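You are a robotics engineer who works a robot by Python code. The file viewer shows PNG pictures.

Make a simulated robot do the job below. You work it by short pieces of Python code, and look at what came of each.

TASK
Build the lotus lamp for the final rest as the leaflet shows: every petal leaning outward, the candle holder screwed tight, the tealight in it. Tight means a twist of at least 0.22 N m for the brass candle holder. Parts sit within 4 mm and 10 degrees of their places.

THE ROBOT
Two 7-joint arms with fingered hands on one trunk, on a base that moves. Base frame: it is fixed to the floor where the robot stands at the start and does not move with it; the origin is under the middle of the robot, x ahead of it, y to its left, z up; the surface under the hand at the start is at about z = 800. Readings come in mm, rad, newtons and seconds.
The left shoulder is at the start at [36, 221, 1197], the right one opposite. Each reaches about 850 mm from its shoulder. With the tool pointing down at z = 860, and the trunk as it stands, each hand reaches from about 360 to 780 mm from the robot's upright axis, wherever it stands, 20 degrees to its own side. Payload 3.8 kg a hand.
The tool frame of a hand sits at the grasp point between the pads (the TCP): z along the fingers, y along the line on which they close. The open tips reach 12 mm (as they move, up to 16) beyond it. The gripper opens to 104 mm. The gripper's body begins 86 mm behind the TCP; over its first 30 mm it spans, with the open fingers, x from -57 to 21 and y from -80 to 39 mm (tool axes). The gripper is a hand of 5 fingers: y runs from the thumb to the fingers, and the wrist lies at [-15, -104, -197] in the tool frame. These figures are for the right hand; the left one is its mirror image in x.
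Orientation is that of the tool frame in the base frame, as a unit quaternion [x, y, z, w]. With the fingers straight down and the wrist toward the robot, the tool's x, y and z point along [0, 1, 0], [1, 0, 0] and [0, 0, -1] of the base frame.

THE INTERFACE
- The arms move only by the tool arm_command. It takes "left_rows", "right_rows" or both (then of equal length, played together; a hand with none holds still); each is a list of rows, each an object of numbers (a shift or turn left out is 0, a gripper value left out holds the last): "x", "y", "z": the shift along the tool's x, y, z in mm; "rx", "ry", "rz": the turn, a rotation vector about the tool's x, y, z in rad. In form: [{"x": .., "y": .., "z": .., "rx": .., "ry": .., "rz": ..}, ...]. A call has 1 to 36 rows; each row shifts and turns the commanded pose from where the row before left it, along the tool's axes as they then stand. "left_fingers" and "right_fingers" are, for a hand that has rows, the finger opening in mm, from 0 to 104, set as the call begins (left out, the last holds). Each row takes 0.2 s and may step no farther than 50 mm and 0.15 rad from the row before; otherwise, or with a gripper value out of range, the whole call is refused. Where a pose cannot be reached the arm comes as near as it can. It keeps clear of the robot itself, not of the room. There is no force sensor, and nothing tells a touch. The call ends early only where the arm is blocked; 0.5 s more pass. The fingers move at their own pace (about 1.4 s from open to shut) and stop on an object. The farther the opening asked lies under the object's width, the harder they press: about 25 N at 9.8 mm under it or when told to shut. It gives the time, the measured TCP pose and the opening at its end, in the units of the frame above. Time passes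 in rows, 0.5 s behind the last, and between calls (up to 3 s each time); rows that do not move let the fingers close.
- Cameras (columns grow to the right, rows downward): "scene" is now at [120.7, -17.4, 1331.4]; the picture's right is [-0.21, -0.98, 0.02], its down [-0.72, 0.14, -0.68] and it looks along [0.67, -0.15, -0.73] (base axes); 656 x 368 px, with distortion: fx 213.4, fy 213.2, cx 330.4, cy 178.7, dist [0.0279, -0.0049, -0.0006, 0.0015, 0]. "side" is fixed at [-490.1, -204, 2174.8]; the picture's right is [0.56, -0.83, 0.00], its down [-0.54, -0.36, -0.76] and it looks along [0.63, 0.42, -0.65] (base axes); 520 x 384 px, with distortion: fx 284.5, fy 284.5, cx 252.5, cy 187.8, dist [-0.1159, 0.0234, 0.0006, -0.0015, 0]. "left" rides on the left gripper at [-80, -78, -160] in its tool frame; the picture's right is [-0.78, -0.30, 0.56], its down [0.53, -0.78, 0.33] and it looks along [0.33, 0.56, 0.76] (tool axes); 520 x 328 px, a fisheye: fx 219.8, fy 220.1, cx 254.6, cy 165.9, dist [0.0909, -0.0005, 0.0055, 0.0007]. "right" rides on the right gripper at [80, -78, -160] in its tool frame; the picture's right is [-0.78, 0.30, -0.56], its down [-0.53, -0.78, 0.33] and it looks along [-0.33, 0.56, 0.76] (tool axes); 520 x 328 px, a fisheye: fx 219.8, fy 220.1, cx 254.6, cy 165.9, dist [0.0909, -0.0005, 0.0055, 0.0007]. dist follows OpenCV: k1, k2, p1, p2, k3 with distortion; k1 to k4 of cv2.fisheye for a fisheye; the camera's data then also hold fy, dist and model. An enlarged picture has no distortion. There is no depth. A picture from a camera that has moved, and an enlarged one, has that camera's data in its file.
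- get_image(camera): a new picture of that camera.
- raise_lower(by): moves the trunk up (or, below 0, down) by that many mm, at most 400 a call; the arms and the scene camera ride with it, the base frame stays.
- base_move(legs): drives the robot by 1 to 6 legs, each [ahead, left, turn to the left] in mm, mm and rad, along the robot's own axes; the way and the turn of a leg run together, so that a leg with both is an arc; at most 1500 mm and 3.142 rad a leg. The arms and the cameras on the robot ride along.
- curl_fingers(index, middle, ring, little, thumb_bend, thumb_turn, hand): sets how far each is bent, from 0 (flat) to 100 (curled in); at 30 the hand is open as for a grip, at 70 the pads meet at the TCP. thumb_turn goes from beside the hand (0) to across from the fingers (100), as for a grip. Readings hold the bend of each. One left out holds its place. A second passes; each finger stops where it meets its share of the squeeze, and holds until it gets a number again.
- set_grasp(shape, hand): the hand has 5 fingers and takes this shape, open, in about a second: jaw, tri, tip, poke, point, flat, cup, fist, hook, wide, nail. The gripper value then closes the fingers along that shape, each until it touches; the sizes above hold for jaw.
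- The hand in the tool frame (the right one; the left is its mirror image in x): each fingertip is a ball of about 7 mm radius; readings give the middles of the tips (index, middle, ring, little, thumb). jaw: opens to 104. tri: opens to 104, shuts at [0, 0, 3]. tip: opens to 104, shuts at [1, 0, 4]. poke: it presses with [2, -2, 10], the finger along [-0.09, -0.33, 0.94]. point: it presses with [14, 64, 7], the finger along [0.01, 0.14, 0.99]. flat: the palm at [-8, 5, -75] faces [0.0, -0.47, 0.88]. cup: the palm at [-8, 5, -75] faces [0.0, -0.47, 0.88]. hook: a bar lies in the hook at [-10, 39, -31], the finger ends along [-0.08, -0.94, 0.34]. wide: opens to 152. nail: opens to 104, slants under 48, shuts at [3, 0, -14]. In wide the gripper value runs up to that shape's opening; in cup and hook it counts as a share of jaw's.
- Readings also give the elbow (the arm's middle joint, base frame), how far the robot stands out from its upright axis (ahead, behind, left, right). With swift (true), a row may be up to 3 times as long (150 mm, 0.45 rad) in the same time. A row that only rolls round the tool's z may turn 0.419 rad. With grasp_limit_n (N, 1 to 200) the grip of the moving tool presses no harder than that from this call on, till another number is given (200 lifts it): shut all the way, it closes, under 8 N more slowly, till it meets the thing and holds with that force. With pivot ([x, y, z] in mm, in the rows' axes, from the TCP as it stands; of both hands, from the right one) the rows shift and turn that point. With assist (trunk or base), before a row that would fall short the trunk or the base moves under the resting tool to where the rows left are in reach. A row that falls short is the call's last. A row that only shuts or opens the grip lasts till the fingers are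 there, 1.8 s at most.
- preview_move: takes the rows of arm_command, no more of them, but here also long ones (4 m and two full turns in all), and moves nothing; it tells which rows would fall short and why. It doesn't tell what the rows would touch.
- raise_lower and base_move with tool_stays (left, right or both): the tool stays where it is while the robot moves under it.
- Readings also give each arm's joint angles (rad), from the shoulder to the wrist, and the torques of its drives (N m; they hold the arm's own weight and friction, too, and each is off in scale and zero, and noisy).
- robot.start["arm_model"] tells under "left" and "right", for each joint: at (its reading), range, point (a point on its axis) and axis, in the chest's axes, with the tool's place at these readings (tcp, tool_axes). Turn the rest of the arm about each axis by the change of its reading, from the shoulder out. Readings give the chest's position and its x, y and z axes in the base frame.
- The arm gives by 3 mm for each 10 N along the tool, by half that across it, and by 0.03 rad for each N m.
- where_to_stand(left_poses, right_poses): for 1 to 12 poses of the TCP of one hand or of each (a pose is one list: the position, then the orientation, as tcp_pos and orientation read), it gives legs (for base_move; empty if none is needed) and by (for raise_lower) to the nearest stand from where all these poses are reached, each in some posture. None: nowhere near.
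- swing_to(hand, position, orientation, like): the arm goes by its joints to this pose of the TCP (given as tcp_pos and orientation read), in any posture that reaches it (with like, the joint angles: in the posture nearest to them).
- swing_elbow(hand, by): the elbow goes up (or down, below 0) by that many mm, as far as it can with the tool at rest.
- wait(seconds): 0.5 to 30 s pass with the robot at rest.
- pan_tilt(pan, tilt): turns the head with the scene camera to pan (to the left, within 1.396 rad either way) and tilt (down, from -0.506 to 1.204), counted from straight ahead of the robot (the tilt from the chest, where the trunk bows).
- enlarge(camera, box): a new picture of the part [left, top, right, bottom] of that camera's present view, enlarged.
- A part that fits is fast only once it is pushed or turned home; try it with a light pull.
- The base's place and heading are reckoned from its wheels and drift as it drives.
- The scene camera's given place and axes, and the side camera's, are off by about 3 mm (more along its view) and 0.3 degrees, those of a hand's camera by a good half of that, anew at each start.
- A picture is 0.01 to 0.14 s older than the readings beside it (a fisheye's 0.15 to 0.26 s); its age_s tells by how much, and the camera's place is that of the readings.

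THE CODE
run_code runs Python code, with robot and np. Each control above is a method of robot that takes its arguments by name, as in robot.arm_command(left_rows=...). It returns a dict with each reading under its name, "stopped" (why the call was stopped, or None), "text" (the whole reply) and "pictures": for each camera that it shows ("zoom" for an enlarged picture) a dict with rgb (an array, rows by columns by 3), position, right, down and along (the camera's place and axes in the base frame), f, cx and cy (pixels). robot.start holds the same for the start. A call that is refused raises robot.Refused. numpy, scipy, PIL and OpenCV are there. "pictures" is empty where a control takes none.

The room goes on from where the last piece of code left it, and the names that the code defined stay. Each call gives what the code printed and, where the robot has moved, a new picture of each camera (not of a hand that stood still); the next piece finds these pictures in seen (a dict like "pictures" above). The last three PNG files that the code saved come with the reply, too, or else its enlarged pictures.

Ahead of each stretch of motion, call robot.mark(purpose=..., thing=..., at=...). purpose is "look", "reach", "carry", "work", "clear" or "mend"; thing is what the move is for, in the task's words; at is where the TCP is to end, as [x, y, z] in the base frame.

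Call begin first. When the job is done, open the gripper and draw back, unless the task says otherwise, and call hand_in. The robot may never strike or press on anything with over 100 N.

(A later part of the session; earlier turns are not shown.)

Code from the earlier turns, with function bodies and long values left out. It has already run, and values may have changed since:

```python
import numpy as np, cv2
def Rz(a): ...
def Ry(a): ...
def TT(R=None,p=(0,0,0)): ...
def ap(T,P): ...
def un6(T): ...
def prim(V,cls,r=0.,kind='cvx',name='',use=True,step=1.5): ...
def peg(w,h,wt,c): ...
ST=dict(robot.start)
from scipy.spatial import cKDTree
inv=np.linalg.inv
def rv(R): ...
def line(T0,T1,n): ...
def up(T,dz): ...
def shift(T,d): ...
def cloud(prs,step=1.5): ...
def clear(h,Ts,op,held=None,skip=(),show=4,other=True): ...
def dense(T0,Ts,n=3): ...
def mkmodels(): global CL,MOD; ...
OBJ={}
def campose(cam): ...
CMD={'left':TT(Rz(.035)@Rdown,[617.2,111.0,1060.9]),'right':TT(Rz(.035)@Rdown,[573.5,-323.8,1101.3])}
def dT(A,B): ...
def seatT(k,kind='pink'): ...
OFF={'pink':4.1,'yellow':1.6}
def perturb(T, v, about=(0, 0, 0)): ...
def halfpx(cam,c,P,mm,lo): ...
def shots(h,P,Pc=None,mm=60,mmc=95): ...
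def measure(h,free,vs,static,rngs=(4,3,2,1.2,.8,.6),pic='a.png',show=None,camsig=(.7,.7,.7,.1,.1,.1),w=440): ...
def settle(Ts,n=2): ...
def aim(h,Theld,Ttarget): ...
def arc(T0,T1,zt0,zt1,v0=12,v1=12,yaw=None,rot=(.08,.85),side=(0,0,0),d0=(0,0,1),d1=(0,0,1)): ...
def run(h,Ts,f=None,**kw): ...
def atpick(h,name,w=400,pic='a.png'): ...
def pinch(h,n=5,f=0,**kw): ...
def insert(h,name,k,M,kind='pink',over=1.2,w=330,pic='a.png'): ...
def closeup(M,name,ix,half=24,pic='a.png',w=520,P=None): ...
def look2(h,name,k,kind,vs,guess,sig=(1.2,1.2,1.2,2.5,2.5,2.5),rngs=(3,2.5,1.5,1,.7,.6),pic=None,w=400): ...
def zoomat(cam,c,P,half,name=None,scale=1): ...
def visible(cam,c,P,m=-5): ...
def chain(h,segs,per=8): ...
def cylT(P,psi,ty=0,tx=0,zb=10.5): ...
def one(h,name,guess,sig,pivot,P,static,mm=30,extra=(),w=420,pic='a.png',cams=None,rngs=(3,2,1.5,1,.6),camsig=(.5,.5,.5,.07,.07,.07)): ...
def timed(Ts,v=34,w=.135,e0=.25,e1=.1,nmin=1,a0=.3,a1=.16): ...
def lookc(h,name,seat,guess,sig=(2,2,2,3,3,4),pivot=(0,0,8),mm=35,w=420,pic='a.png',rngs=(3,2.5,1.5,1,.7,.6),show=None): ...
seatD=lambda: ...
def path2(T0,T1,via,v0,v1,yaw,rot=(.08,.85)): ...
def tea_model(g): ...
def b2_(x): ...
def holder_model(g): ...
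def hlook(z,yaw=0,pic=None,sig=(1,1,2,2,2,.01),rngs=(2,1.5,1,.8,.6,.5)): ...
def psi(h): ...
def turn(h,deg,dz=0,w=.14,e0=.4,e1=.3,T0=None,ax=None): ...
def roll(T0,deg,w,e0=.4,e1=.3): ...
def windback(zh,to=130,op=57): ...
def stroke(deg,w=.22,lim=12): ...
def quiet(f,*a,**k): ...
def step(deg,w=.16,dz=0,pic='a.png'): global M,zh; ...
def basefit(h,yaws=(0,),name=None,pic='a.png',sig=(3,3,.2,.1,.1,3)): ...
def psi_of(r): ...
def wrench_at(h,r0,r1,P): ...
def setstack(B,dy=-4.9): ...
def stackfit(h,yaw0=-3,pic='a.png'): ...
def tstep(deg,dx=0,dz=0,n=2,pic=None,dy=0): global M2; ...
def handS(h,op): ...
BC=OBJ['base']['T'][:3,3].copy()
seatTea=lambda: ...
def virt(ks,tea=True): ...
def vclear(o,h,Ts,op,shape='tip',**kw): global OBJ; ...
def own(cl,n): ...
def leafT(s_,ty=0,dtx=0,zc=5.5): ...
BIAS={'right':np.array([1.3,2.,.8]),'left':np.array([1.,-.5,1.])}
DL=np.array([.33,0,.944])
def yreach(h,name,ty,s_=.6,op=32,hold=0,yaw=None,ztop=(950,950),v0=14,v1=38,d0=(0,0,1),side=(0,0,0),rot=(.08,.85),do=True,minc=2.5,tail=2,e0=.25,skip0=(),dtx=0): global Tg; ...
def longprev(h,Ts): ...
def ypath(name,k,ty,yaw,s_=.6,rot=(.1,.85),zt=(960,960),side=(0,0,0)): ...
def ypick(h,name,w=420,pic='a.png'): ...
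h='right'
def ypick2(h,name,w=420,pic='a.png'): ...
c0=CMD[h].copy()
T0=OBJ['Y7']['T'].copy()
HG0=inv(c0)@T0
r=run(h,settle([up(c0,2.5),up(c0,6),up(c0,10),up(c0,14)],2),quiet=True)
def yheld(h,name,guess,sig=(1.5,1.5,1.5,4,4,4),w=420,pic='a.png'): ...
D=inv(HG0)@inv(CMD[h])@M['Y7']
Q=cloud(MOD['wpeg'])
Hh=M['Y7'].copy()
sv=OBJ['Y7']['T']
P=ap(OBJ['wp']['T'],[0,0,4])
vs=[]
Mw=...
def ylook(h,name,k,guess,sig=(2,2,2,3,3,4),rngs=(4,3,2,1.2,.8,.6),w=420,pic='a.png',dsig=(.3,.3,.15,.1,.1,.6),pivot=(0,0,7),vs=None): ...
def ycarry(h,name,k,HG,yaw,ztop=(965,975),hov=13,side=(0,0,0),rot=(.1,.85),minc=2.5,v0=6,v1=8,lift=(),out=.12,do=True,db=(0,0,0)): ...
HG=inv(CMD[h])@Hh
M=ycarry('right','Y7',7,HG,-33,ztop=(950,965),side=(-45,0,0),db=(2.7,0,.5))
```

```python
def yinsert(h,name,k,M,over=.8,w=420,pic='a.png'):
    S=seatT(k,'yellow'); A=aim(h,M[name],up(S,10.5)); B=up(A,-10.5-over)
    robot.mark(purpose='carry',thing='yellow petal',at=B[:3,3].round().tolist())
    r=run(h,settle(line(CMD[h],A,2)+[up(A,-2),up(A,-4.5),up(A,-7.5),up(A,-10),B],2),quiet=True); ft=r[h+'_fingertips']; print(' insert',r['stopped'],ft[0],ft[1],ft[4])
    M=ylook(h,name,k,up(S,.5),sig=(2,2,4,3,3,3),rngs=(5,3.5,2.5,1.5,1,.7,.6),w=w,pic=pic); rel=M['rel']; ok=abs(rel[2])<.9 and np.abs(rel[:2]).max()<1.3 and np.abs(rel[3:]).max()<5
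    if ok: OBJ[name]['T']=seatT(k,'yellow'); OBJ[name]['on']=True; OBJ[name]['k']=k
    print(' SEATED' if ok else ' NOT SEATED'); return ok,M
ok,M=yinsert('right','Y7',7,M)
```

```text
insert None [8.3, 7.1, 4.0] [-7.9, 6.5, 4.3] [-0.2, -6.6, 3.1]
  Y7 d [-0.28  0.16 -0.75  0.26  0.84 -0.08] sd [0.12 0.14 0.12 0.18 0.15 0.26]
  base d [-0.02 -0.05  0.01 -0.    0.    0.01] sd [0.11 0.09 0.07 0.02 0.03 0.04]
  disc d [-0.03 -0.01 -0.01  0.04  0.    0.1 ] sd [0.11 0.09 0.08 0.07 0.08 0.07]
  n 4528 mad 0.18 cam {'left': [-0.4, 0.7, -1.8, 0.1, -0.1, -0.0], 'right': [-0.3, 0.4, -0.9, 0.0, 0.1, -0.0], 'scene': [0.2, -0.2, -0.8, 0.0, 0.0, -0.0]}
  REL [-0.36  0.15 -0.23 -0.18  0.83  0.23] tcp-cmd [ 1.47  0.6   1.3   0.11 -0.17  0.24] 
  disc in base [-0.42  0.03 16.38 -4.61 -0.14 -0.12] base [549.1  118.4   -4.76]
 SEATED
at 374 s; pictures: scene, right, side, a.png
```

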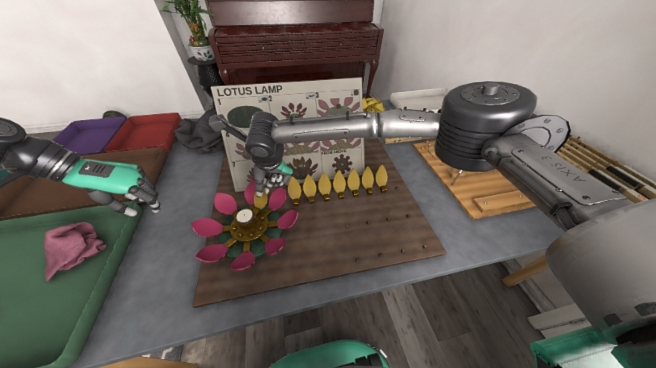

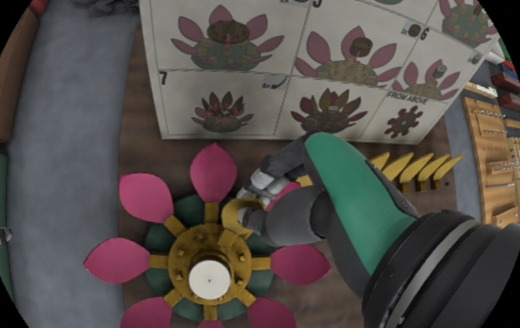

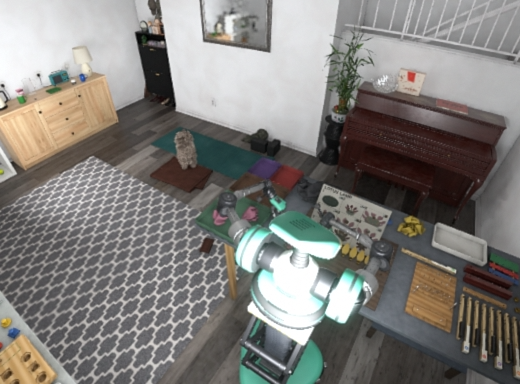

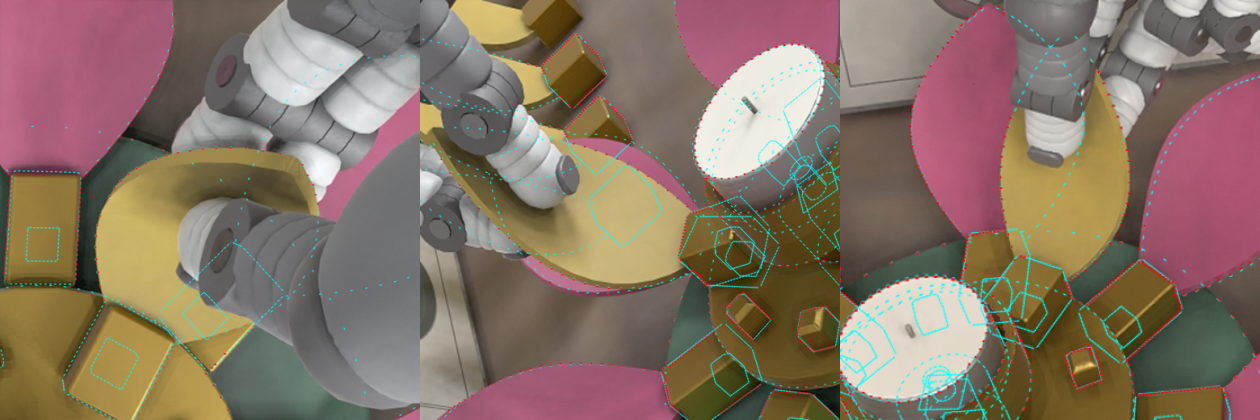

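```python
def about(T,deg,P): return TT(None,P)@TT(Rz(deg))@TT(None,-np.asarray(P))@T
ax=OBJ['disc']['T'][:3,3].copy(); c0=CMD[h].copy(); tq0=np.array(ST['right_joint torques']); Ts=[about(c0,d,ax) for d in (.8,1.7,2.5)]
robot.mark(purpose='work',thing='brass disc',at=Ts[-1][:3,3].round().tolist())
r=run(h,settle(Ts,2),quiet=True); ft=r[h+'_fingertips']; print(r['stopped'],ft[0],ft[1],ft[4])
print(wrench_at(h,tq0,r,CMD[h][:3,3]))
M=ylook(h,'Y7',7,about(seatT(7,'yellow'),1,ax),sig=(1,1,1,2,2,2),rngs=(3,2.5,1.5,1,.7,.6),dsig=(.3,.3,.15,.1,.1,2))
```

```text
None [8.3, 7.1, 4.0] [-7.9, 6.5, 4.3] [-0.2, -6.6, 3.1]
(array([-2.92, -2.47, -0.86,  0.74, -0.53,  0.06]), array([1.57, 1.8 , 1.01, 0.39, 0.38, 0.1 ]))
  Y7 d [-0.19 -0.33 -0.19 -0.59  0.46  2.25] sd [0.12 0.14 0.11 0.17 0.14 0.25]
  base d [-0.05  0.    0.03 -0.02  0.    0.01] sd [0.11 0.09 0.07 0.02 0.03 0.04]
  disc d [-0.06 -0.01  0.01  0.02 -0.02  0.07] sd [0.11 0.09 0.08 0.07 0.08 0.06]
  n 4466 mad 0.17 cam {'left': [-0.4, 0.8, -1.8, 0.1, -0.1, -0.1], 'right': [1.3, 0.0, 0.0, 0.1, 0.1, -0.0], 'scene': [0.2, -0.2, -0.8, 0.0, 0.0, -0.0]}
  REL [-0.19  0.23 -0.2   3.18  0.48 -0.61] tcp-cmd [ 1.3   0.67  1.41 -0.14 -0.18  0.14] 
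  disc in base [-0.43  0.02 16.35 -4.55 -0.16 -0.08] base [549.05 118.41  -4.76]
at 376 s; pictures: scene, side, a.png
```

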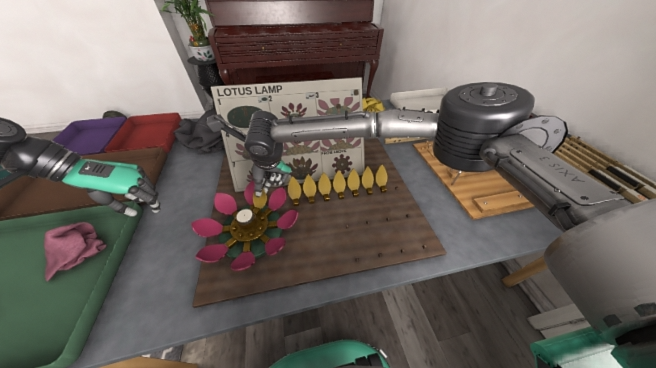

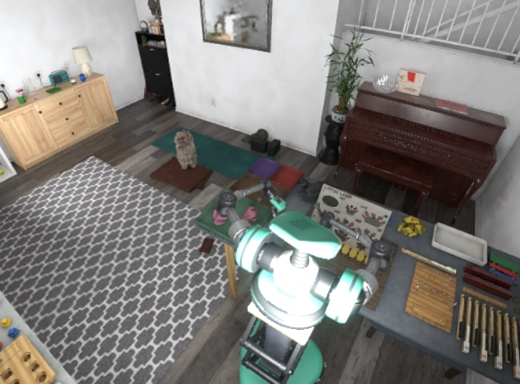

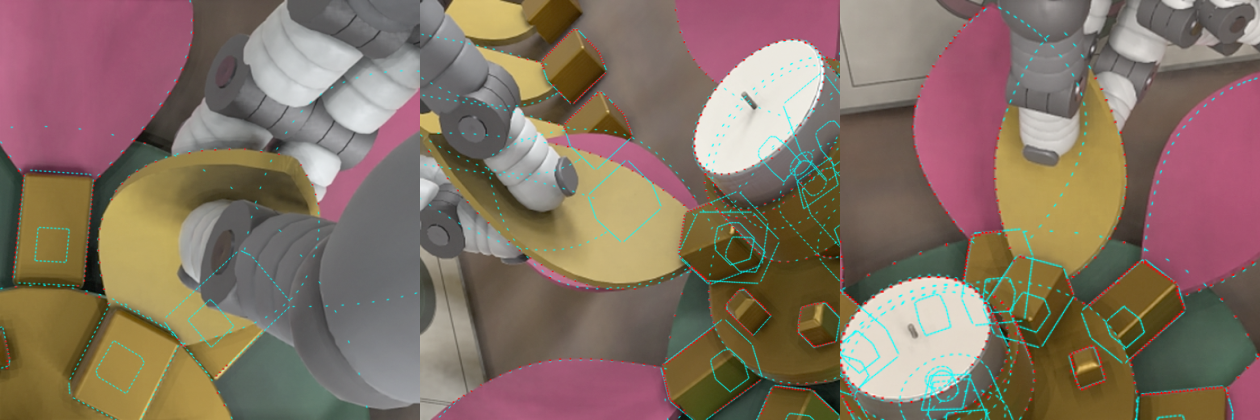

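```python
OBJ['Y7']['T']=M['Y7'].copy()
BIAS['right']=(T0@leafT(.6,15))[:3,3]-(T0@inv(HG0))[:3,3]; print(BIAS)
def ynext(h,last,name,ty,yaw,hold=3,op=30,**kw):
    d0=OBJ[last]['T'][:3,:3]@DL
    robot.mark(purpose='clear',thing='yellow petal',at=shift(CMD[h],36*d0)[:3,3].round().tolist())
    return yreach(h,name,ty,op=op,hold=hold,yaw=yaw,v0=34,d0=d0,**kw)
ok=ynext('right','Y7','Y6',0,30,ztop=(965,950),side=(-25,0,0),do=False)
```

```text
{'right': array([ 3.075,  0.16 , -0.583]), 'left': array([ 1. , -0.5,  1. ])}
18 [(10.7, 'Y6', 'index', 'row47'), (12.7, 'Y7', 'index', 'row2'), (20.2, 'Y5', 'index', 'row53'), (23.4, 'P2', 'middle', 'row0'), (25.1, 'P3', 'indexnail', 'row0')]
preview 23 rows: every row is in reach
NOT RUN
at 376 s; pictures: scene, side
```

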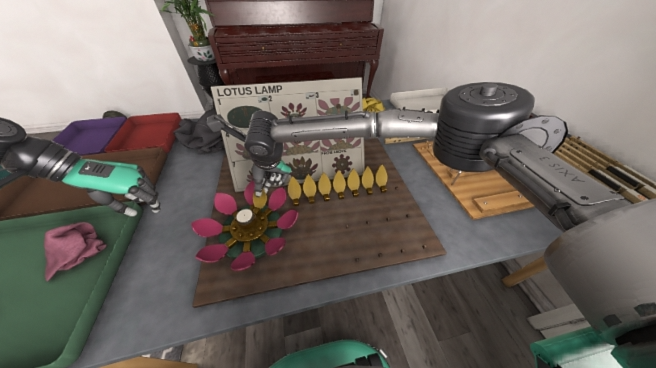

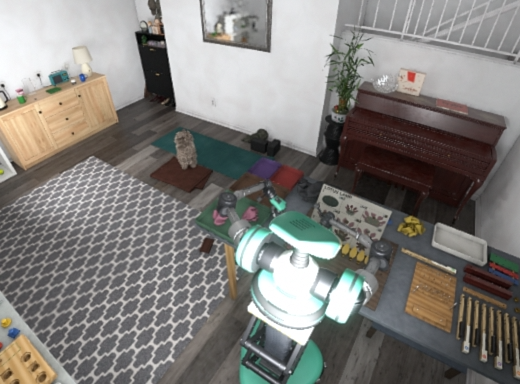

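```python
ok=ynext('right','Y7','Y6',0,30,hold=2,ztop=(965,950),side=(-25,0,0))
if ok: M=ypick('right','Y6'); print(ST['right_fingertips'])
```

```text
18 [(10.7, 'Y6', 'index', 'row47'), (12.7, 'Y7', 'index', 'row2'), (20.2, 'Y5', 'index', 'row53'), (23.4, 'P2', 'middle', 'row0'), (25.1, 'P3', 'indexnail', 'row0')]
preview 22 rows: every row is in reach
t 381.1 stopped None
 right [653.6, -281.0, 860.4] op 31.8 q [ 1.58  0.84 -1.77  1.34  1.47 -1.12  0.54] elbow [ 350. -421. 1171.] ["right joints allow a turn about the tool's z of: [1.571, -1.222]"]
  right off by [2.02 1.51 0.33] [ 0.04 -0.01  0.15]
  Y6 d [ 0.08 -0.04 -0.04 -0.11 -0.14 -0.04] sd [0.1  0.1  0.09 0.19 0.13 0.18]
  n 762 mad 0.10 cam {'left': [-0.6, 0.1, -0.3, 0.1, -0.1, -0.0], 'right': [0.6, -0.5, -0.2, -0.0, 0.0, -0.1], 'scene': [0.0, -0.0, -0.4, 0.0, -0.0, 0.0]}
  tcp-cmd [ 2.76  1.28  0.04 -0.07  0.1   0.11] leaf mid in tool at z=5.5 (x,y,s) [-1.08  0.52  0.61]
[[7.5, 22.0, 3.6], [-8.3, 22.3, 3.7], [-25.0, -6.9, -55.2], [-35.9, -7.9, -62.1], [-0.1, -23.0, 2.8]]
at 381 s; pictures: scene, right, side, a.png
```

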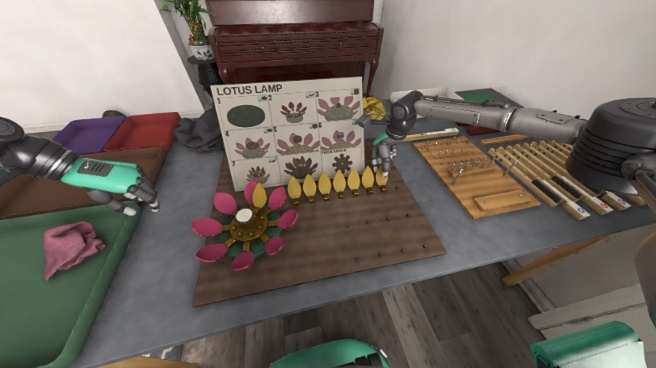

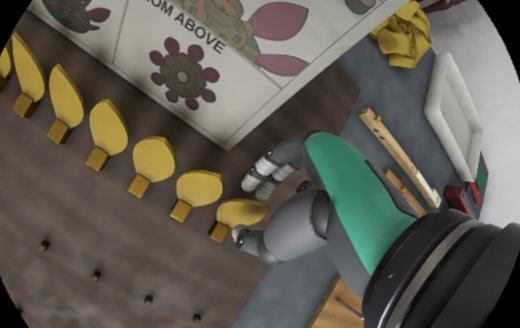

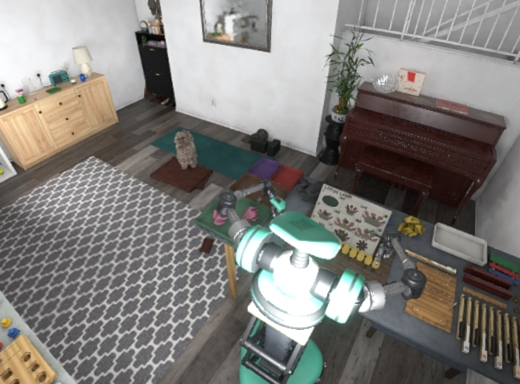

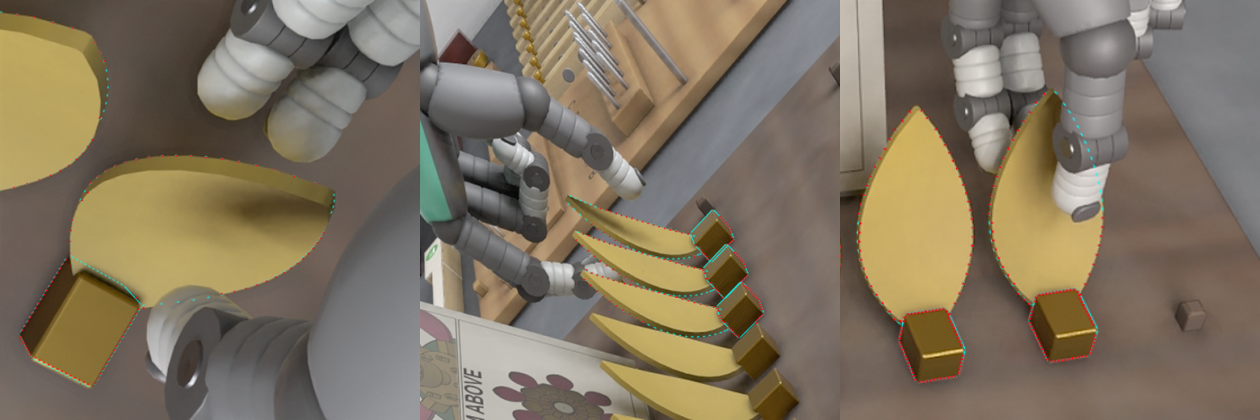

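```python
def seatY(k,dy=2.2): o=OFF['yellow']; return seatT(k,'yellow')@TT(None,[-o,0,0])@TT(Rz(dy))@TT(None,[o,0,0])
LB={'right':np.array([1.3,.7,1.2]),'left':np.array([1.,-.5,1.])}
def ycarry(h,name,k,Mp,yaw,inh=(0,0,0,0,0,0),ztop=(965,975),hov=13,side=(0,0,0),rot=(.1,.85),minc=2.5,v0=4,v1=8,lift=(2.5,6,10),out=.12,do=True):
    global HG0
    c0=CMD[h]; HG0=inv(Mp['tcp'])@Mp[name]; HG=perturb(HG0,inh,(35,0,44)); S=seatY(k); Th=shift(up(S,hov)@inv(HG),-LB[h]); pre=[up(c0,z) for z in lift]; s0=pre[-1] if pre else c0
    d1=S[:3,:3]@np.array([out,0,1]); d1/=np.linalg.norm(d1)
    pr=pre+timed(arc(s0,Th,*ztop,v0,v1,yaw,rot,side,d1=d1),e0=.25,e1=.15)
    Dn=dense(s0,pr[len(pre):]); cl=clear(h,[shift(T,LB[h]) for T in Dn],4,held=(name,HG),show=5); print(len(pr),cl); pr=settle(pr,2)
    if not run(h,pr,prev=True) or cl[0][0]<minc or not do: print('NOT RUN'); return None
    robot.mark(purpose='carry',thing='yellow petal',at=up(Th,-hov)[:3,3].round().tolist())
    r=run(h,pr); ft=r[h+'_fingertips']; print(' ',ft[0],ft[1],ft[4])
    M=ylook(h,name,k,up(S,hov),sig=(3,3,3,4,4,4),rngs=(5,3.5,2.5,1.5,1,.7,.6))
    D=inv(HG0)@inv(M['tcp'])@M[name]; print('  in-hand',np.r_[ap(D,[35,0,44])-[35,0,44],np.degrees(rv(D[:3,:3]))].round(1)); return M
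def yinsert(h,name,k,M,over=.8,w=420,pic='a.png'):
    S=seatY(k); A=aim(h,M[name],up(S,10.5)); B=up(A,-10.5-over)
    robot.mark(purpose='carry',thing='yellow petal',at=B[:3,3].round().tolist())
    r=run(h,settle(line(CMD[h],A,2)+[up(A,-2),up(A,-4.5),up(A,-7.5),up(A,-10),B],2),quiet=True); ft=r[h+'_fingertips']; print(' insert',r['stopped'],ft[0],ft[1],ft[4])
    M=ylook(h,name,k,up(S,.5),sig=(2,2,4,3,3,3),rngs=(5,3.5,2.5,1.5,1,.7,.6),w=w,pic=pic); rel=M['rel']; ok=abs(rel[2])<.9 and np.abs(rel[:2]).max()<1.3 and np.abs(rel[3:]).max()<5
    if ok: OBJ[name]['T']=seatY(k,rel[3]); OBJ[name]['on']=True; OBJ[name]['k']=k
    print(' SEATED' if ok else ' NOT SEATED'); return ok,M
Mp=M
ycarry('right','Y6',6,Mp,-75,inh=(0,0,0,-1,2,-2),ztop=(960,985),side=(-55,0,0),do=False)
```

```text
21 [(4.1, 'disc', 'held', 'row53'), (4.7, 'holder', 'held', 'row53'), (8.6, 'Y7', 'held', 'row53'), (8.6, 'tea', 'held', 'row53'), (10.1, 'Y5', 'held', 'row0')]
preview 23 rows: every row is in reach
NOT RUN
at 381 s; pictures: scene, side
```

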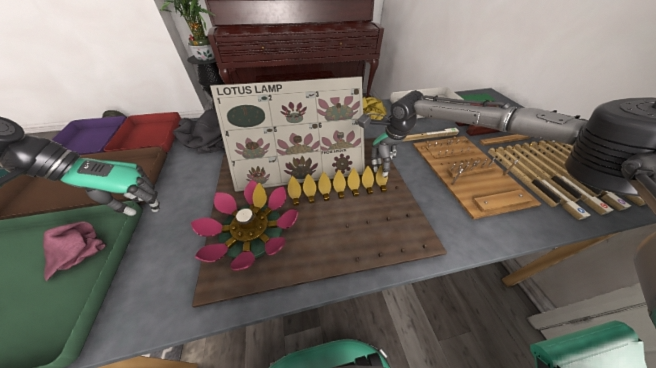

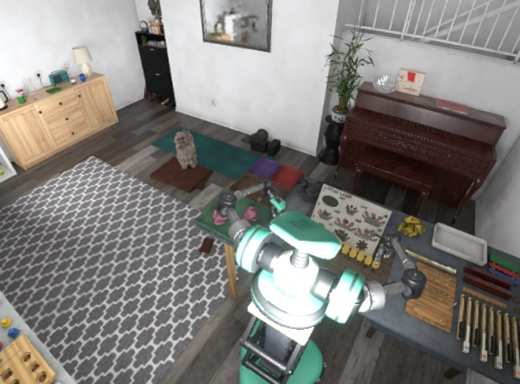

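```python
def ycarry(h,name,k,Mp,yaw,inh=(0,0,0,0,0,0),ztop=(965,975),hov=13.5,side=(0,0,0),rot=(.1,.85),minc=2.5,v0=4,v1=8,lift=(2.5,6,10),out=.12,do=True,ro=1.2,grip=10):
    global HG0
    c0=CMD[h]; HG0=inv(Mp['tcp'])@Mp[name]; HG=perturb(HG0,inh,(35,0,44)); S=seatY(k); H=up(S@TT(None,[ro,0,0]),hov); Th=shift(H@inv(HG),-LB[h]); pre=[up(c0,z) for z in lift]; s0=pre[-1] if pre else c0
    d1=S[:3,:3]@np.array([out,0,1]); d1/=np.linalg.norm(d1)
    pr=pre+timed(arc(s0,Th,*ztop,v0,v1,yaw,rot,side,d1=d1),e0=.25,e1=.15)
    Dn=dense(s0,pr[len(pre):]); cl=clear(h,[shift(T,LB[h]) for T in Dn],4,held=(name,HG),show=6); print(len(pr),cl); pr=settle(pr,2)
    if not run(h,pr,prev=True) or cl[0][0]<minc or not do: print('NOT RUN'); return None
    if grip: pinch(h,4,0,grasp_limit_n=grip)
    robot.mark(purpose='carry',thing='yellow petal',at=up(Th,-hov)[:3,3].round().tolist())
    r=run(h,pr); ft=r[h+'_fingertips']; print(' ',ft[0],ft[1],ft[4])
    M=ylook(h,name,k,H,sig=(3,3,3,4,4,4),rngs=(5,3.5,2.5,1.5,1,.7,.6))
    D=inv(HG0)@inv(M['tcp'])@M[name]; print('  in-hand',np.r_[ap(D,[35,0,44])-[35,0,44],np.degrees(rv(D[:3,:3]))].round(1)); return M
M=ycarry('right','Y6',6,Mp,-75,inh=(0,0,0,-1,2,-2),ztop=(960,985),side=(-55,0,0))
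```

```text
21 [(4.6, 'disc', 'held', 'row53'), (5.9, 'holder', 'held', 'row53'), (9.1, 'Y7', 'held', 'row53'), (9.8, 'tea', 'held', 'row53'), (10.1, 'Y5', 'held', 'row0'), (14.6, 'table', 'held', 'row0')]
preview 23 rows: every row is in reach
 pinch None 0.0 [9.9, 4.0, 4.6] [-0.1, -10.0, 2.9]
t 388.4 stopped None
 right [568.7, 48.2, 909.0] op 0.0 q [ 1.64  0.18 -1.74  1.48  1.42 -1.59  2.57] elbow [ 426. -241. 1187.] ["right joints allow a turn about the tool's z of: [0.873, -6.283]"]
  right off by [ 1.66  2.86 -0.27] [-0.02 -0.08  0.44]
  [9.9, 4.0, 4.6] [-8.3, 4.7, 4.4] [-0.1, -10.0, 2.9]
  Y6 d [-4.14 -3.44  2.32  0.99  2.28  7.77] sd [0.18 0.14 0.14 0.25 0.22 0.28]
  base d [-0.01 -0.04 -0.03  0.01 -0.01  0.04] sd [0.12 0.09 0.07 0.02 0.02 0.04]
  disc d [-0.12 -0.07  0.1  -0.01 -0.06 -0.07] sd [0.12 0.09 0.08 0.06 0.06 0.05]
  n 4379 mad 0.16 cam {'left': [-0.1, 0.9, -1.4, 0.1, -0.1, -0.1], 'right': [1.5, -0.6, -0.8, -0.0, 0.2, 0.1], 'scene': [0.4, -0.1, -0.3, 0.0, -0.0, -0.0]}
  REL [-3.11 -3.21 15.71 10.07  2.24  1.1 ] tcp-cmd [ 1.39  1.25  1.45 -0.13 -0.1   0.33] 
  disc in base [-0.54  0.   16.48 -4.66 -0.2  -0.09] base [549.04 118.37  -4.72]
  in-hand [-2.4  0.7  0.8  0.1  4.5  5.4]
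at 388 s; pictures: scene, right, side, a.png
```

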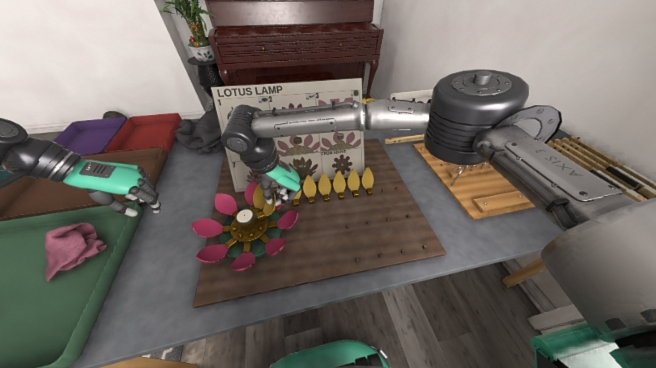

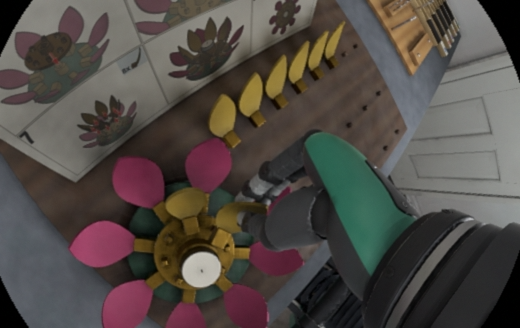

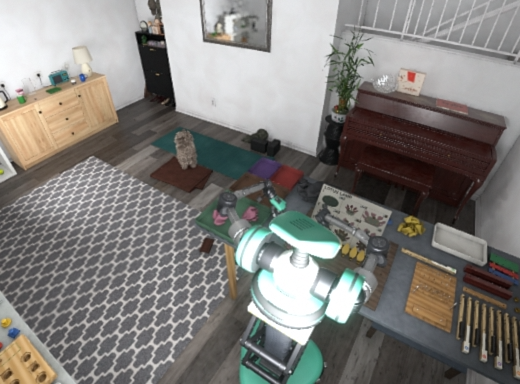

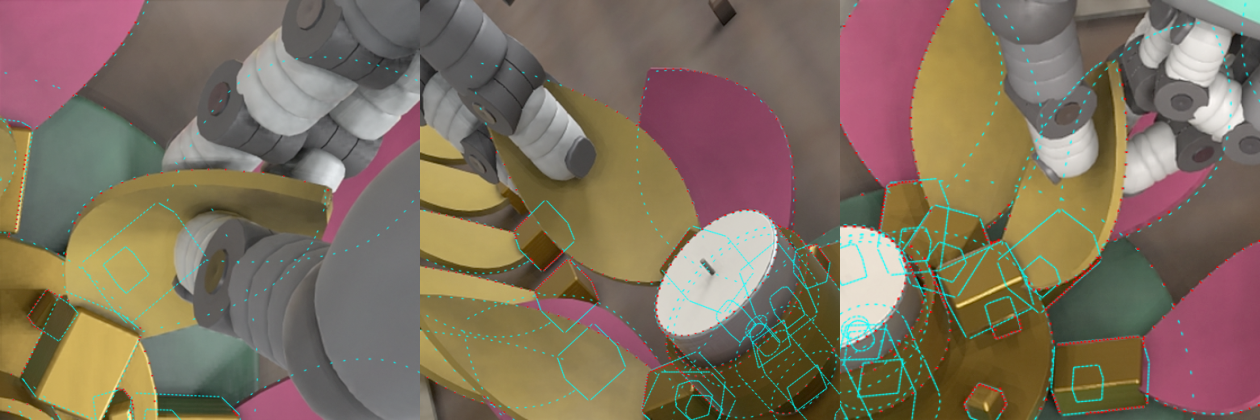

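```python
def yinsert(h,name,k,M,over=.8,w=420,pic='a.png'):
    S=seatY(k); A=aim(h,M[name],up(S,11)); B=up(A,-11-over); big=np.linalg.norm(rv(A[:3,:3].T@CMD[h][:3,:3]))>.07 or np.linalg.norm((A-CMD[h])[:2,3])>3.5
    Ts=settle(line(CMD[h],A,3 if big else 2)+[up(A,-2),up(A,-4.7),up(A,-7.8),up(A,-10.4),B],2)
    if not run(h,Ts,prev=True): print('NOT RUN'); return False,M
    robot.mark(purpose='carry',thing='yellow petal',at=B[:3,3].round().tolist())
    r=run(h,Ts,quiet=True); ft=r[h+'_fingertips']; print(' insert',r['stopped'],ft[0],ft[1],ft[4])
    M=ylook(h,name,k,up(S,.5),sig=(2,2,4,3,3,3),rngs=(5,3.5,2.5,1.5,1,.7,.6),w=w,pic=pic); rel=M['rel']; ok=abs(rel[2])<.9 and np.abs(rel[:2]).max()<1.3 and np.abs(rel[3:]).max()<5
    if ok: OBJ[name]['T']=seatY(k,rel[3]); OBJ[name]['on']=True; OBJ[name]['k']=k
    print(' SEATED' if ok else ' NOT SEATED'); return ok,M
ok,M=yinsert('right','Y6',6,M)
```

```text
preview 10 rows: every row is in reach
 insert None [9.1, 4.6, 5.1] [-7.9, 6.7, 3.3] [-0.5, -7.8, 1.6]
  Y6 d [ 0.1  -0.83  7.5  -0.66  7.57 -0.56] sd [0.14 0.2  0.16 0.24 0.16 0.34]
  base d [-0.12  0.07 -0.03  0.   -0.01 -0.06] sd [0.12 0.11 0.07 0.02 0.03 0.04]
  disc d [-0.1   0.06 -0.07 -0.03 -0.03  0.06] sd [0.12 0.11 0.08 0.06 0.06 0.05]
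  n 4399 mad 0.17 cam {'left': [-0.0, -0.1, -0.7, -0.1, 0.0, -0.1], 'right': [0.8, -1.8, -1.8, 0.0, 0.1, 0.1], 'scene': [0.1, -0.2, -0.7, 0.0, 0.0, -0.0]}
  REL [-0.69 -0.84  8.1   1.53  7.61 -0.72] tcp-cmd [ 2.04 -2.61  3.84 -0.26 -0.15  0.13] 
  disc in base [-0.52 -0.01 16.44 -4.55 -0.22 -0.13] base [548.93 118.45  -4.77]
 NOT SEATED
at 391 s; pictures: scene, right, side, a.png
```

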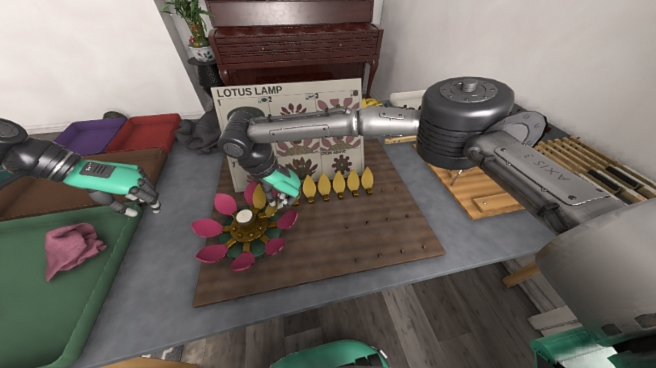

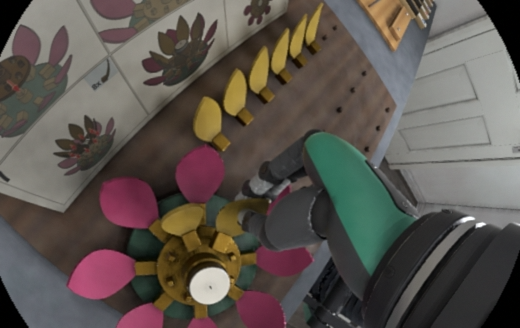

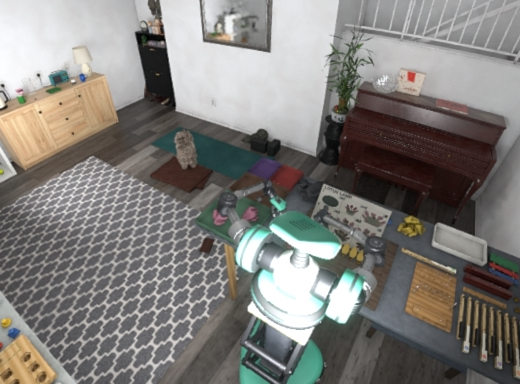

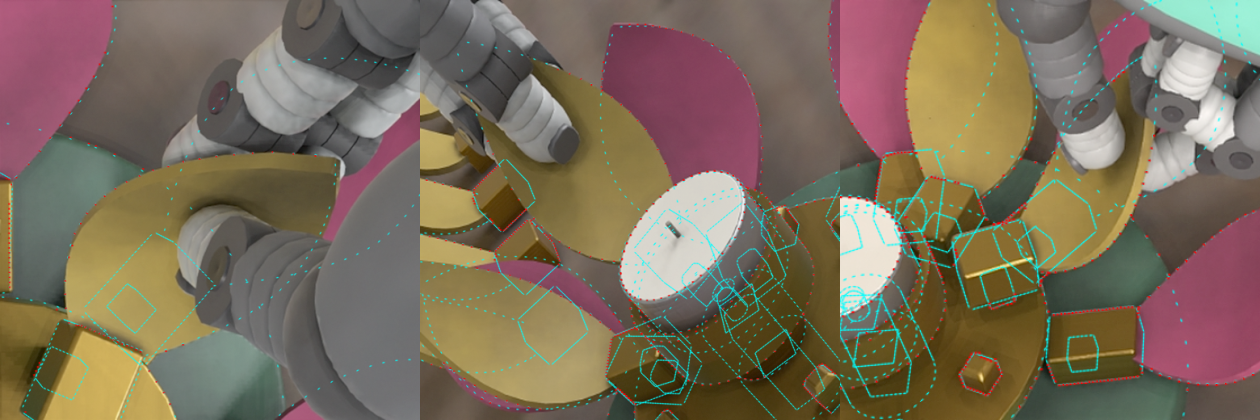

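```python
h='right'; c0=CMD[h].copy(); A=up(c0,10.5)
robot.mark(purpose='mend',thing='yellow petal',at=A[:3,3].round().tolist())
r=run(h,settle([up(c0,3),up(c0,7),A],2),quiet=True); ft=r[h+'_fingertips']; print(r['stopped'],ft[0],ft[1],ft[4])
M=ylook(h,'Y6',6,up(seatY(6),12)@TT(Ry(3)),sig=(3,3,3,4,4,4),rngs=(5,3.5,2.5,1.5,1,.7,.6))
```

```text
None [9.2, 3.2, 5.2] [-7.9, 6.7, 3.3] [-0.1, -9.8, 2.5]
  Y6 d [-3.73 -0.78  0.57 -0.59  2.59 -1.49] sd [0.15 0.2  0.16 0.22 0.17 0.31]
  base d [ 0.05 -0.01 -0.01  0.01 -0.    0.02] sd [0.12 0.09 0.07 0.02 0.03 0.04]
  disc d [ 0.07 -0.02 -0.   -0.04  0.01 -0.05] sd [0.12 0.1  0.08 0.06 0.06 0.06]
  n 4307 mad 0.16 cam {'left': [-0.3, -0.5, -1.5, 0.0, -0.0, -0.1], 'right': [-0.2, -0.3, -0.1, 0.1, 0.0, 0.2], 'scene': [0.3, 0.1, -0.4, 0.0, -0.0, -0.0]}
  REL [-4.   -0.97 12.77  0.74  5.61 -0.69] tcp-cmd [ 0.73  1.41  0.2  -0.23 -0.05  0.29] 
  disc in base [-0.5  -0.03 16.45 -4.62 -0.22 -0.17] base [548.98 118.44  -4.75]
at 392 s; pictures: scene, right, side, a.png
```

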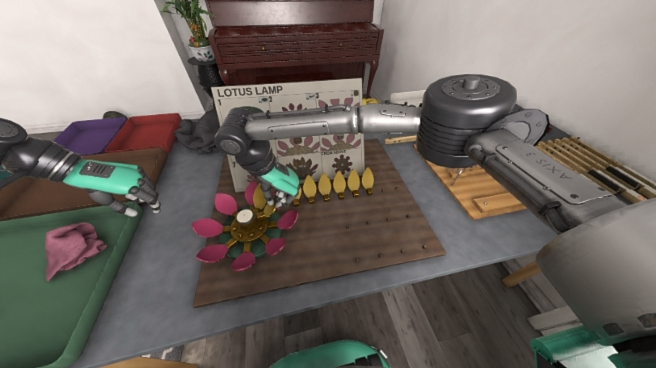

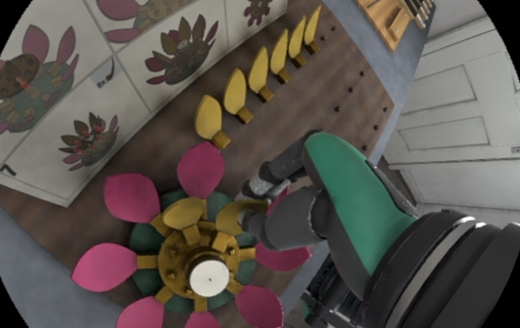

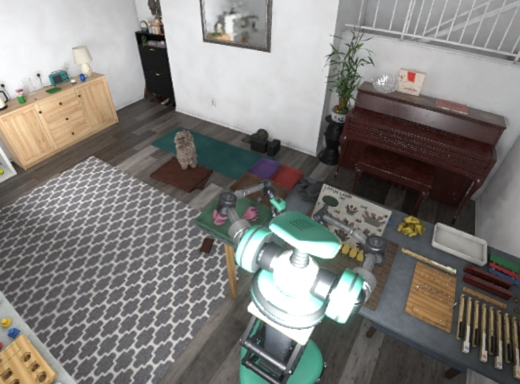

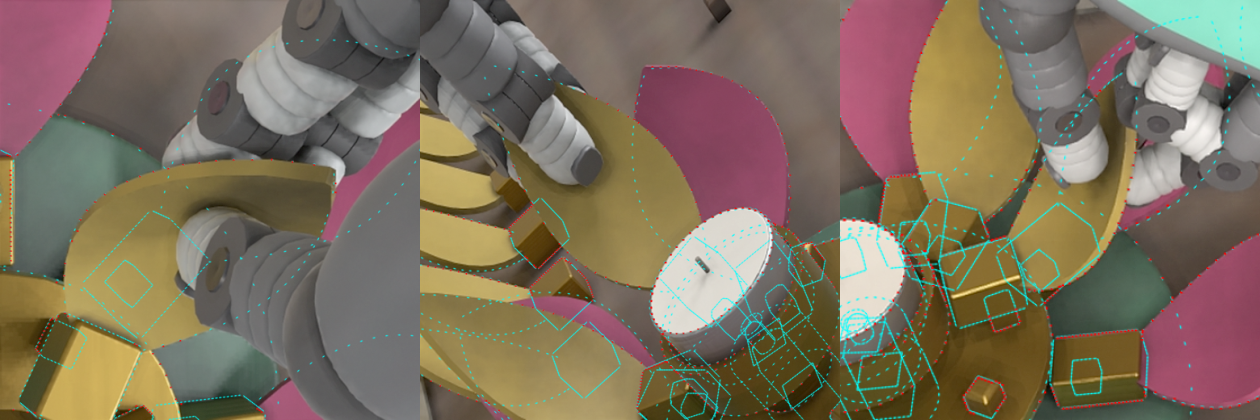

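```python
def yalign(h,name,k,M,z=10.6,n=None,ro=.2,pic='a.png',mark='carry'):
    S=seatT(k,'yellow'); H=up(S@TT(None,[ro,0,0]),z); A=aim(h,M[name],H)
    if n is None: n=3 if np.linalg.norm(rv(A[:3,:3].T@CMD[h][:3,:3]))>.07 or np.linalg.norm((A-CMD[h])[:2,3])>3.5 else 2
    Ts=settle(line(CMD[h],A,n),2)
    robot.mark(purpose=mark,thing='yellow petal',at=up(A,-z)[:3,3].round().tolist())
    r=run(h,Ts,quiet=True); ft=r[h+'_fingertips']; print(' align',r['stopped'],ft[0],ft[1],ft[4])
    return ylook(h,name,k,H,sig=(1.5,1.5,1.5,2,2,2),rngs=(3,2.5,1.5,1,.7,.6),pic=pic)
M=yalign(h,'Y6',6,M,z=11,mark='mend')
```

```text
align None [9.2, 3.2, 5.2] [-7.9, 6.7, 3.3] [-0.1, -9.8, 2.5]
  Y6 d [0.23 0.21 0.74 0.84 0.03 1.36] sd [0.17 0.17 0.17 0.23 0.21 0.37]
  base d [-0.   -0.03 -0.01 -0.01 -0.02  0.07] sd [0.12 0.09 0.07 0.02 0.03 0.04]
  disc d [-0.03 -0.05 -0.01 -0.03 -0.02  0.05] sd [0.12 0.1  0.08 0.06 0.06 0.06]
  n 4290 mad 0.17 cam {'left': [-0.4, -0.6, -1.4, 0.0, -0.0, -0.2], 'right': [0.4, -0.3, -0.2, -0.2, 0.1, 0.2], 'scene': [0.3, 0.0, -0.4, 0.0, -0.0, -0.1]}
  REL [ 0.42  0.33 11.72  1.31  0.05  0.83] tcp-cmd [ 0.92  1.37  0.64 -0.09 -0.28  0.07] 
  disc in base [-0.52 -0.04 16.46 -4.64 -0.21 -0.19] base [548.97 118.41  -4.68]
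at 393 s; pictures: scene, right, side, a.png
```

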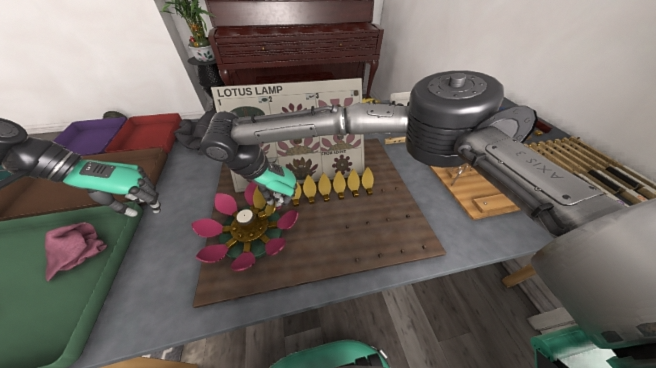

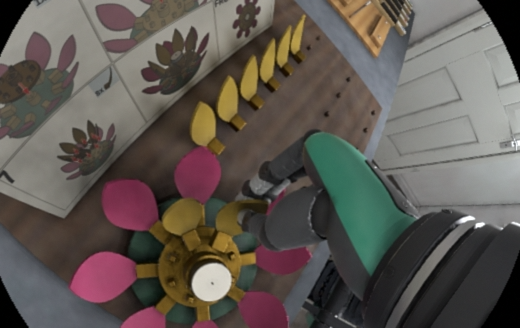

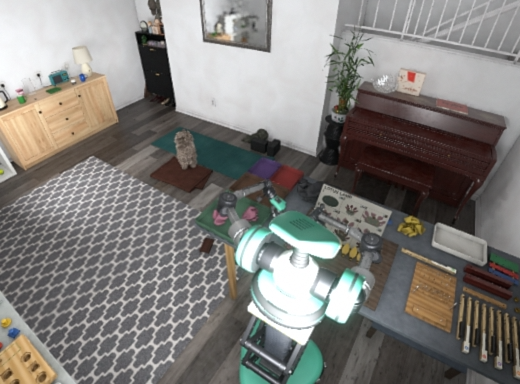

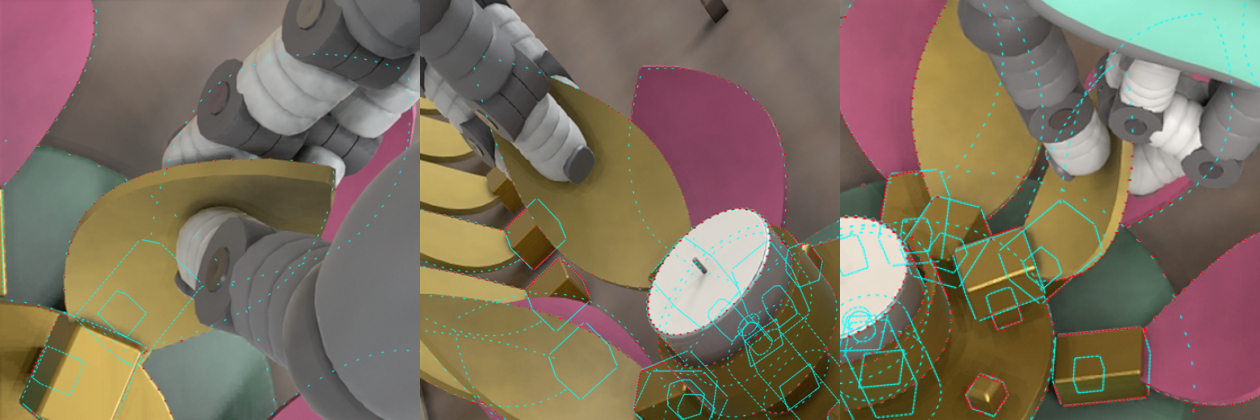

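```python
def ydown1(h,name,k,M,z=5.8,gain=.8,ro=.15,mark='carry',pic='a.png'):
    S=seatT(k,'yellow'); rel=M['rel']; z0=rel[2]; H=up(S@TT(None,[ro,0,0]),z0); A=line(CMD[h],aim(h,M[name],H),10)[int(gain*10)-1]
    zs=[z0-.7]+[x for x in (9.3,7.6) if z+.5<x<z0-1.2]+[z]; Ts=settle([up(A,x-z0) for x in zs],2)
    robot.mark(purpose=mark,thing='yellow petal',at=up(A,-z0)[:3,3].round().tolist())
    r=run(h,Ts,quiet=True); ft=r[h+'_fingertips']; print(' down',r['stopped'],ft[0],ft[1],ft[4])
    return ylook(h,name,k,up(S,z+.5),sig=(1.5,1.5,2,2,2,2),rngs=(3,2.5,1.5,1,.7,.6),pic=pic)
def ydown2(h,name,k,M,over=.7,dy=2.2,mark='carry',pic='a.png'):
    S=seatT(k,'yellow'); z0=M['rel'][2]; pg=ap(S,[-OFF['yellow'],0,0]); d=np.clip(dy-M['rel'][3],0,2.5); c0=CMD[h]
    Ts=settle([about(up(c0,-a*(z0+over)),d*b,pg) for a,b in ((.4,.1),(.8,.5),(1,1))],2)
    robot.mark(purpose=mark,thing='yellow petal',at=Ts[-1][:3,3].round().tolist())
    r=run(h,Ts,quiet=True); ft=r[h+'_fingertips']; print(' home',r['stopped'],ft[0],ft[1],ft[4])
    M=ylook(h,name,k,up(seatY(k),.3),sig=(1.5,1.5,3,2,2,2),rngs=(4,2.5,1.5,1,.7,.6),pic=pic); rel=M['rel']; ok=abs(rel[2])<.9 and np.abs(rel[:2]).max()<1.3 and np.abs(rel[3:]).max()<5
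    if ok: OBJ[name]['T']=seatY(k,rel[3]); OBJ[name]['on']=True; OBJ[name]['k']=k
    print(' SEATED' if ok else ' NOT SEATED'); return ok,M
M=ydown1(h,'Y6',6,M,mark='mend')
if M['rel'][2]<6.9: ok,M=ydown2(h,'Y6',6,M,mark='mend')
```

```text
down None [9.2, 3.2, 5.2] [-7.9, 6.7, 3.3] [-0.1, -9.8, 2.5]
  Y6 d [ 0.19 -0.14 -0.78 -0.97  0.04 -0.75] sd [0.14 0.19 0.15 0.22 0.16 0.31]
  base d [ 0.03  0.06 -0.04 -0.   -0.01 -0.05] sd [0.12 0.09 0.07 0.02 0.03 0.04]
  disc d [ 0.01  0.11 -0.01 -0.   -0.02 -0.02] sd [0.12 0.1  0.08 0.06 0.06 0.06]
  n 4283 mad 0.16 cam {'left': [-0.6, -0.8, -1.7, 0.0, -0.0, -0.1], 'right': [0.3, -0.7, -0.4, 0.0, 0.1, 0.2], 'scene': [0.2, -0.2, -0.6, 0.0, 0.0, -0.0]}
  REL [ 0.3  -0.29  5.53 -0.73  0.05 -0.98] tcp-cmd [ 1.06  1.11  0.56 -0.04 -0.43  0.18] 
  disc in base [-0.53  0.01 16.48 -4.61 -0.22 -0.19] base [549.   118.46  -4.73]
 home None [9.1, 4.1, 3.7] [-9.1, 5.8, 4.2] [0.6, -8.6, 3.3]
  Y6 d [ 0.26 -0.24  0.24 -0.81  0.61  0.15] sd [0.14 0.21 0.17 0.27 0.17 0.34]
  base d [ 0.    0.03 -0.03 -0.   -0.   -0.02] sd [0.12 0.09 0.07 0.02 0.03 0.04]
  disc d [ 0.02  0.05 -0.02  0.02 -0.02  0.19] sd [0.12 0.1  0.08 0.06 0.06 0.05]
  n 4288 mad 0.16 cam {'left': [-0.8, -0.8, -1.8, 0.0, -0.0, -0.1], 'right': [0.9, -0.4, -0.3, 0.1, 0.2, 0.2], 'scene': [0.2, -0.0, -0.7, 0.0, 0.0, -0.0]}
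  REL [ 0.23 -0.43  0.56  2.16  0.6  -0.83] tcp-cmd [ 1.14  0.84  1.41 -0.01 -0.17 -0.02] 
  disc in base [-0.51  0.02 16.5  -4.4  -0.23 -0.17] base [549.01 118.49  -4.75]
 SEATED
at 395 s; pictures: scene, right, side, a.png
```

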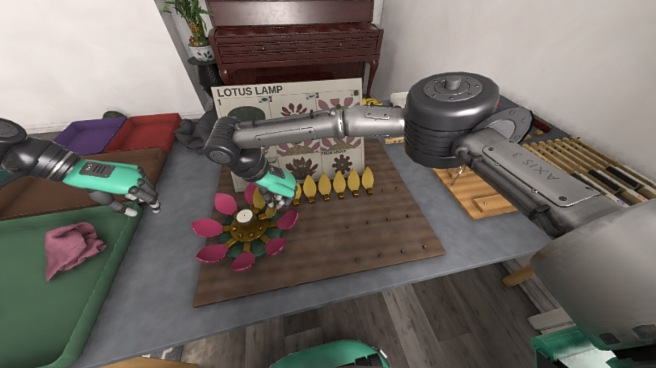

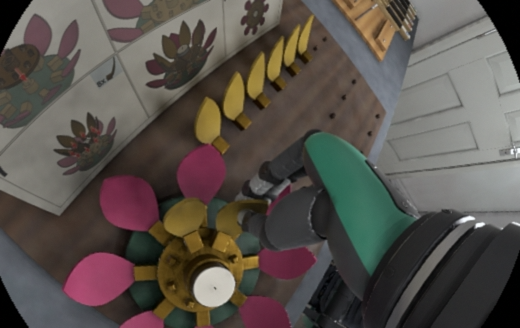

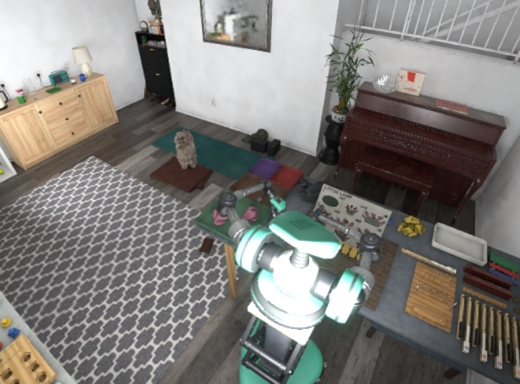

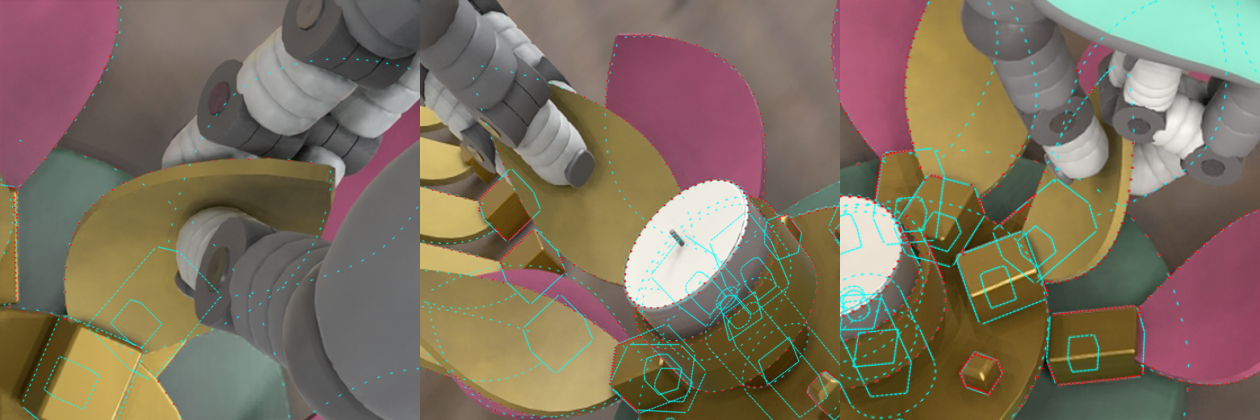

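```python
BIAS['right']=np.array([2.7,.4,-.5])
ok=ynext('right','Y6','Y5',30,78,hold=2,ztop=(975,950),side=(-25,0,0),dtx=-3)
if ok: Mp=ypick('right','Y5'); print(ST['right_fingertips'])
```

```text
18 [(10.1, 'Y6', 'thumb', 'row6'), (10.8, 'Y5', 'middle', 'row47'), (16.7, 'leaflet', 'index', 'row53'), (23.2, 'Y4', 'index', 'row53'), (24.4, 'P7', 'middle', 'row0')]
preview 22 rows: every row is in reach
t 401.0 stopped None
 right [652.4, -236.3, 859.8] op 29.6 q [ 1.44  0.97 -1.68  1.36  1.84 -0.83  0.5 ] elbow [ 320. -446. 1153.] ["right joints allow a turn about the tool's z of: [1.745, -1.222]"]
  right off by [0.72 3.2  0.38] [-0.21  0.16  0.31]
  Y5 d [-0.02 -0.    0.    0.02 -0.1   0.18] sd [0.11 0.1  0.08 0.19 0.13 0.2 ]
  n 664 mad 0.10 cam {'left': [-0.6, -0.4, -0.2, 0.1, -0.1, -0.1], 'right': [0.6, -1.1, 1.1, 0.0, 0.0, -0.0], 'scene': [0.2, -0.1, -0.2, 0.0, -0.0, 0.0]}
  tcp-cmd [ 2.68  1.45 -0.19 -0.19  0.07  0.16] leaf mid in tool at z=5.5 (x,y,s) [-1.08  0.03  0.6 ]
[[8.7, 22.2, 4.2], [-9.2, 21.9, 3.9], [-24.8, -6.9, -55.6], [-36.6, -8.1, -62.2], [0.0, -23.4, 3.1]]
at 401 s; pictures: scene, right, side, a.png
```

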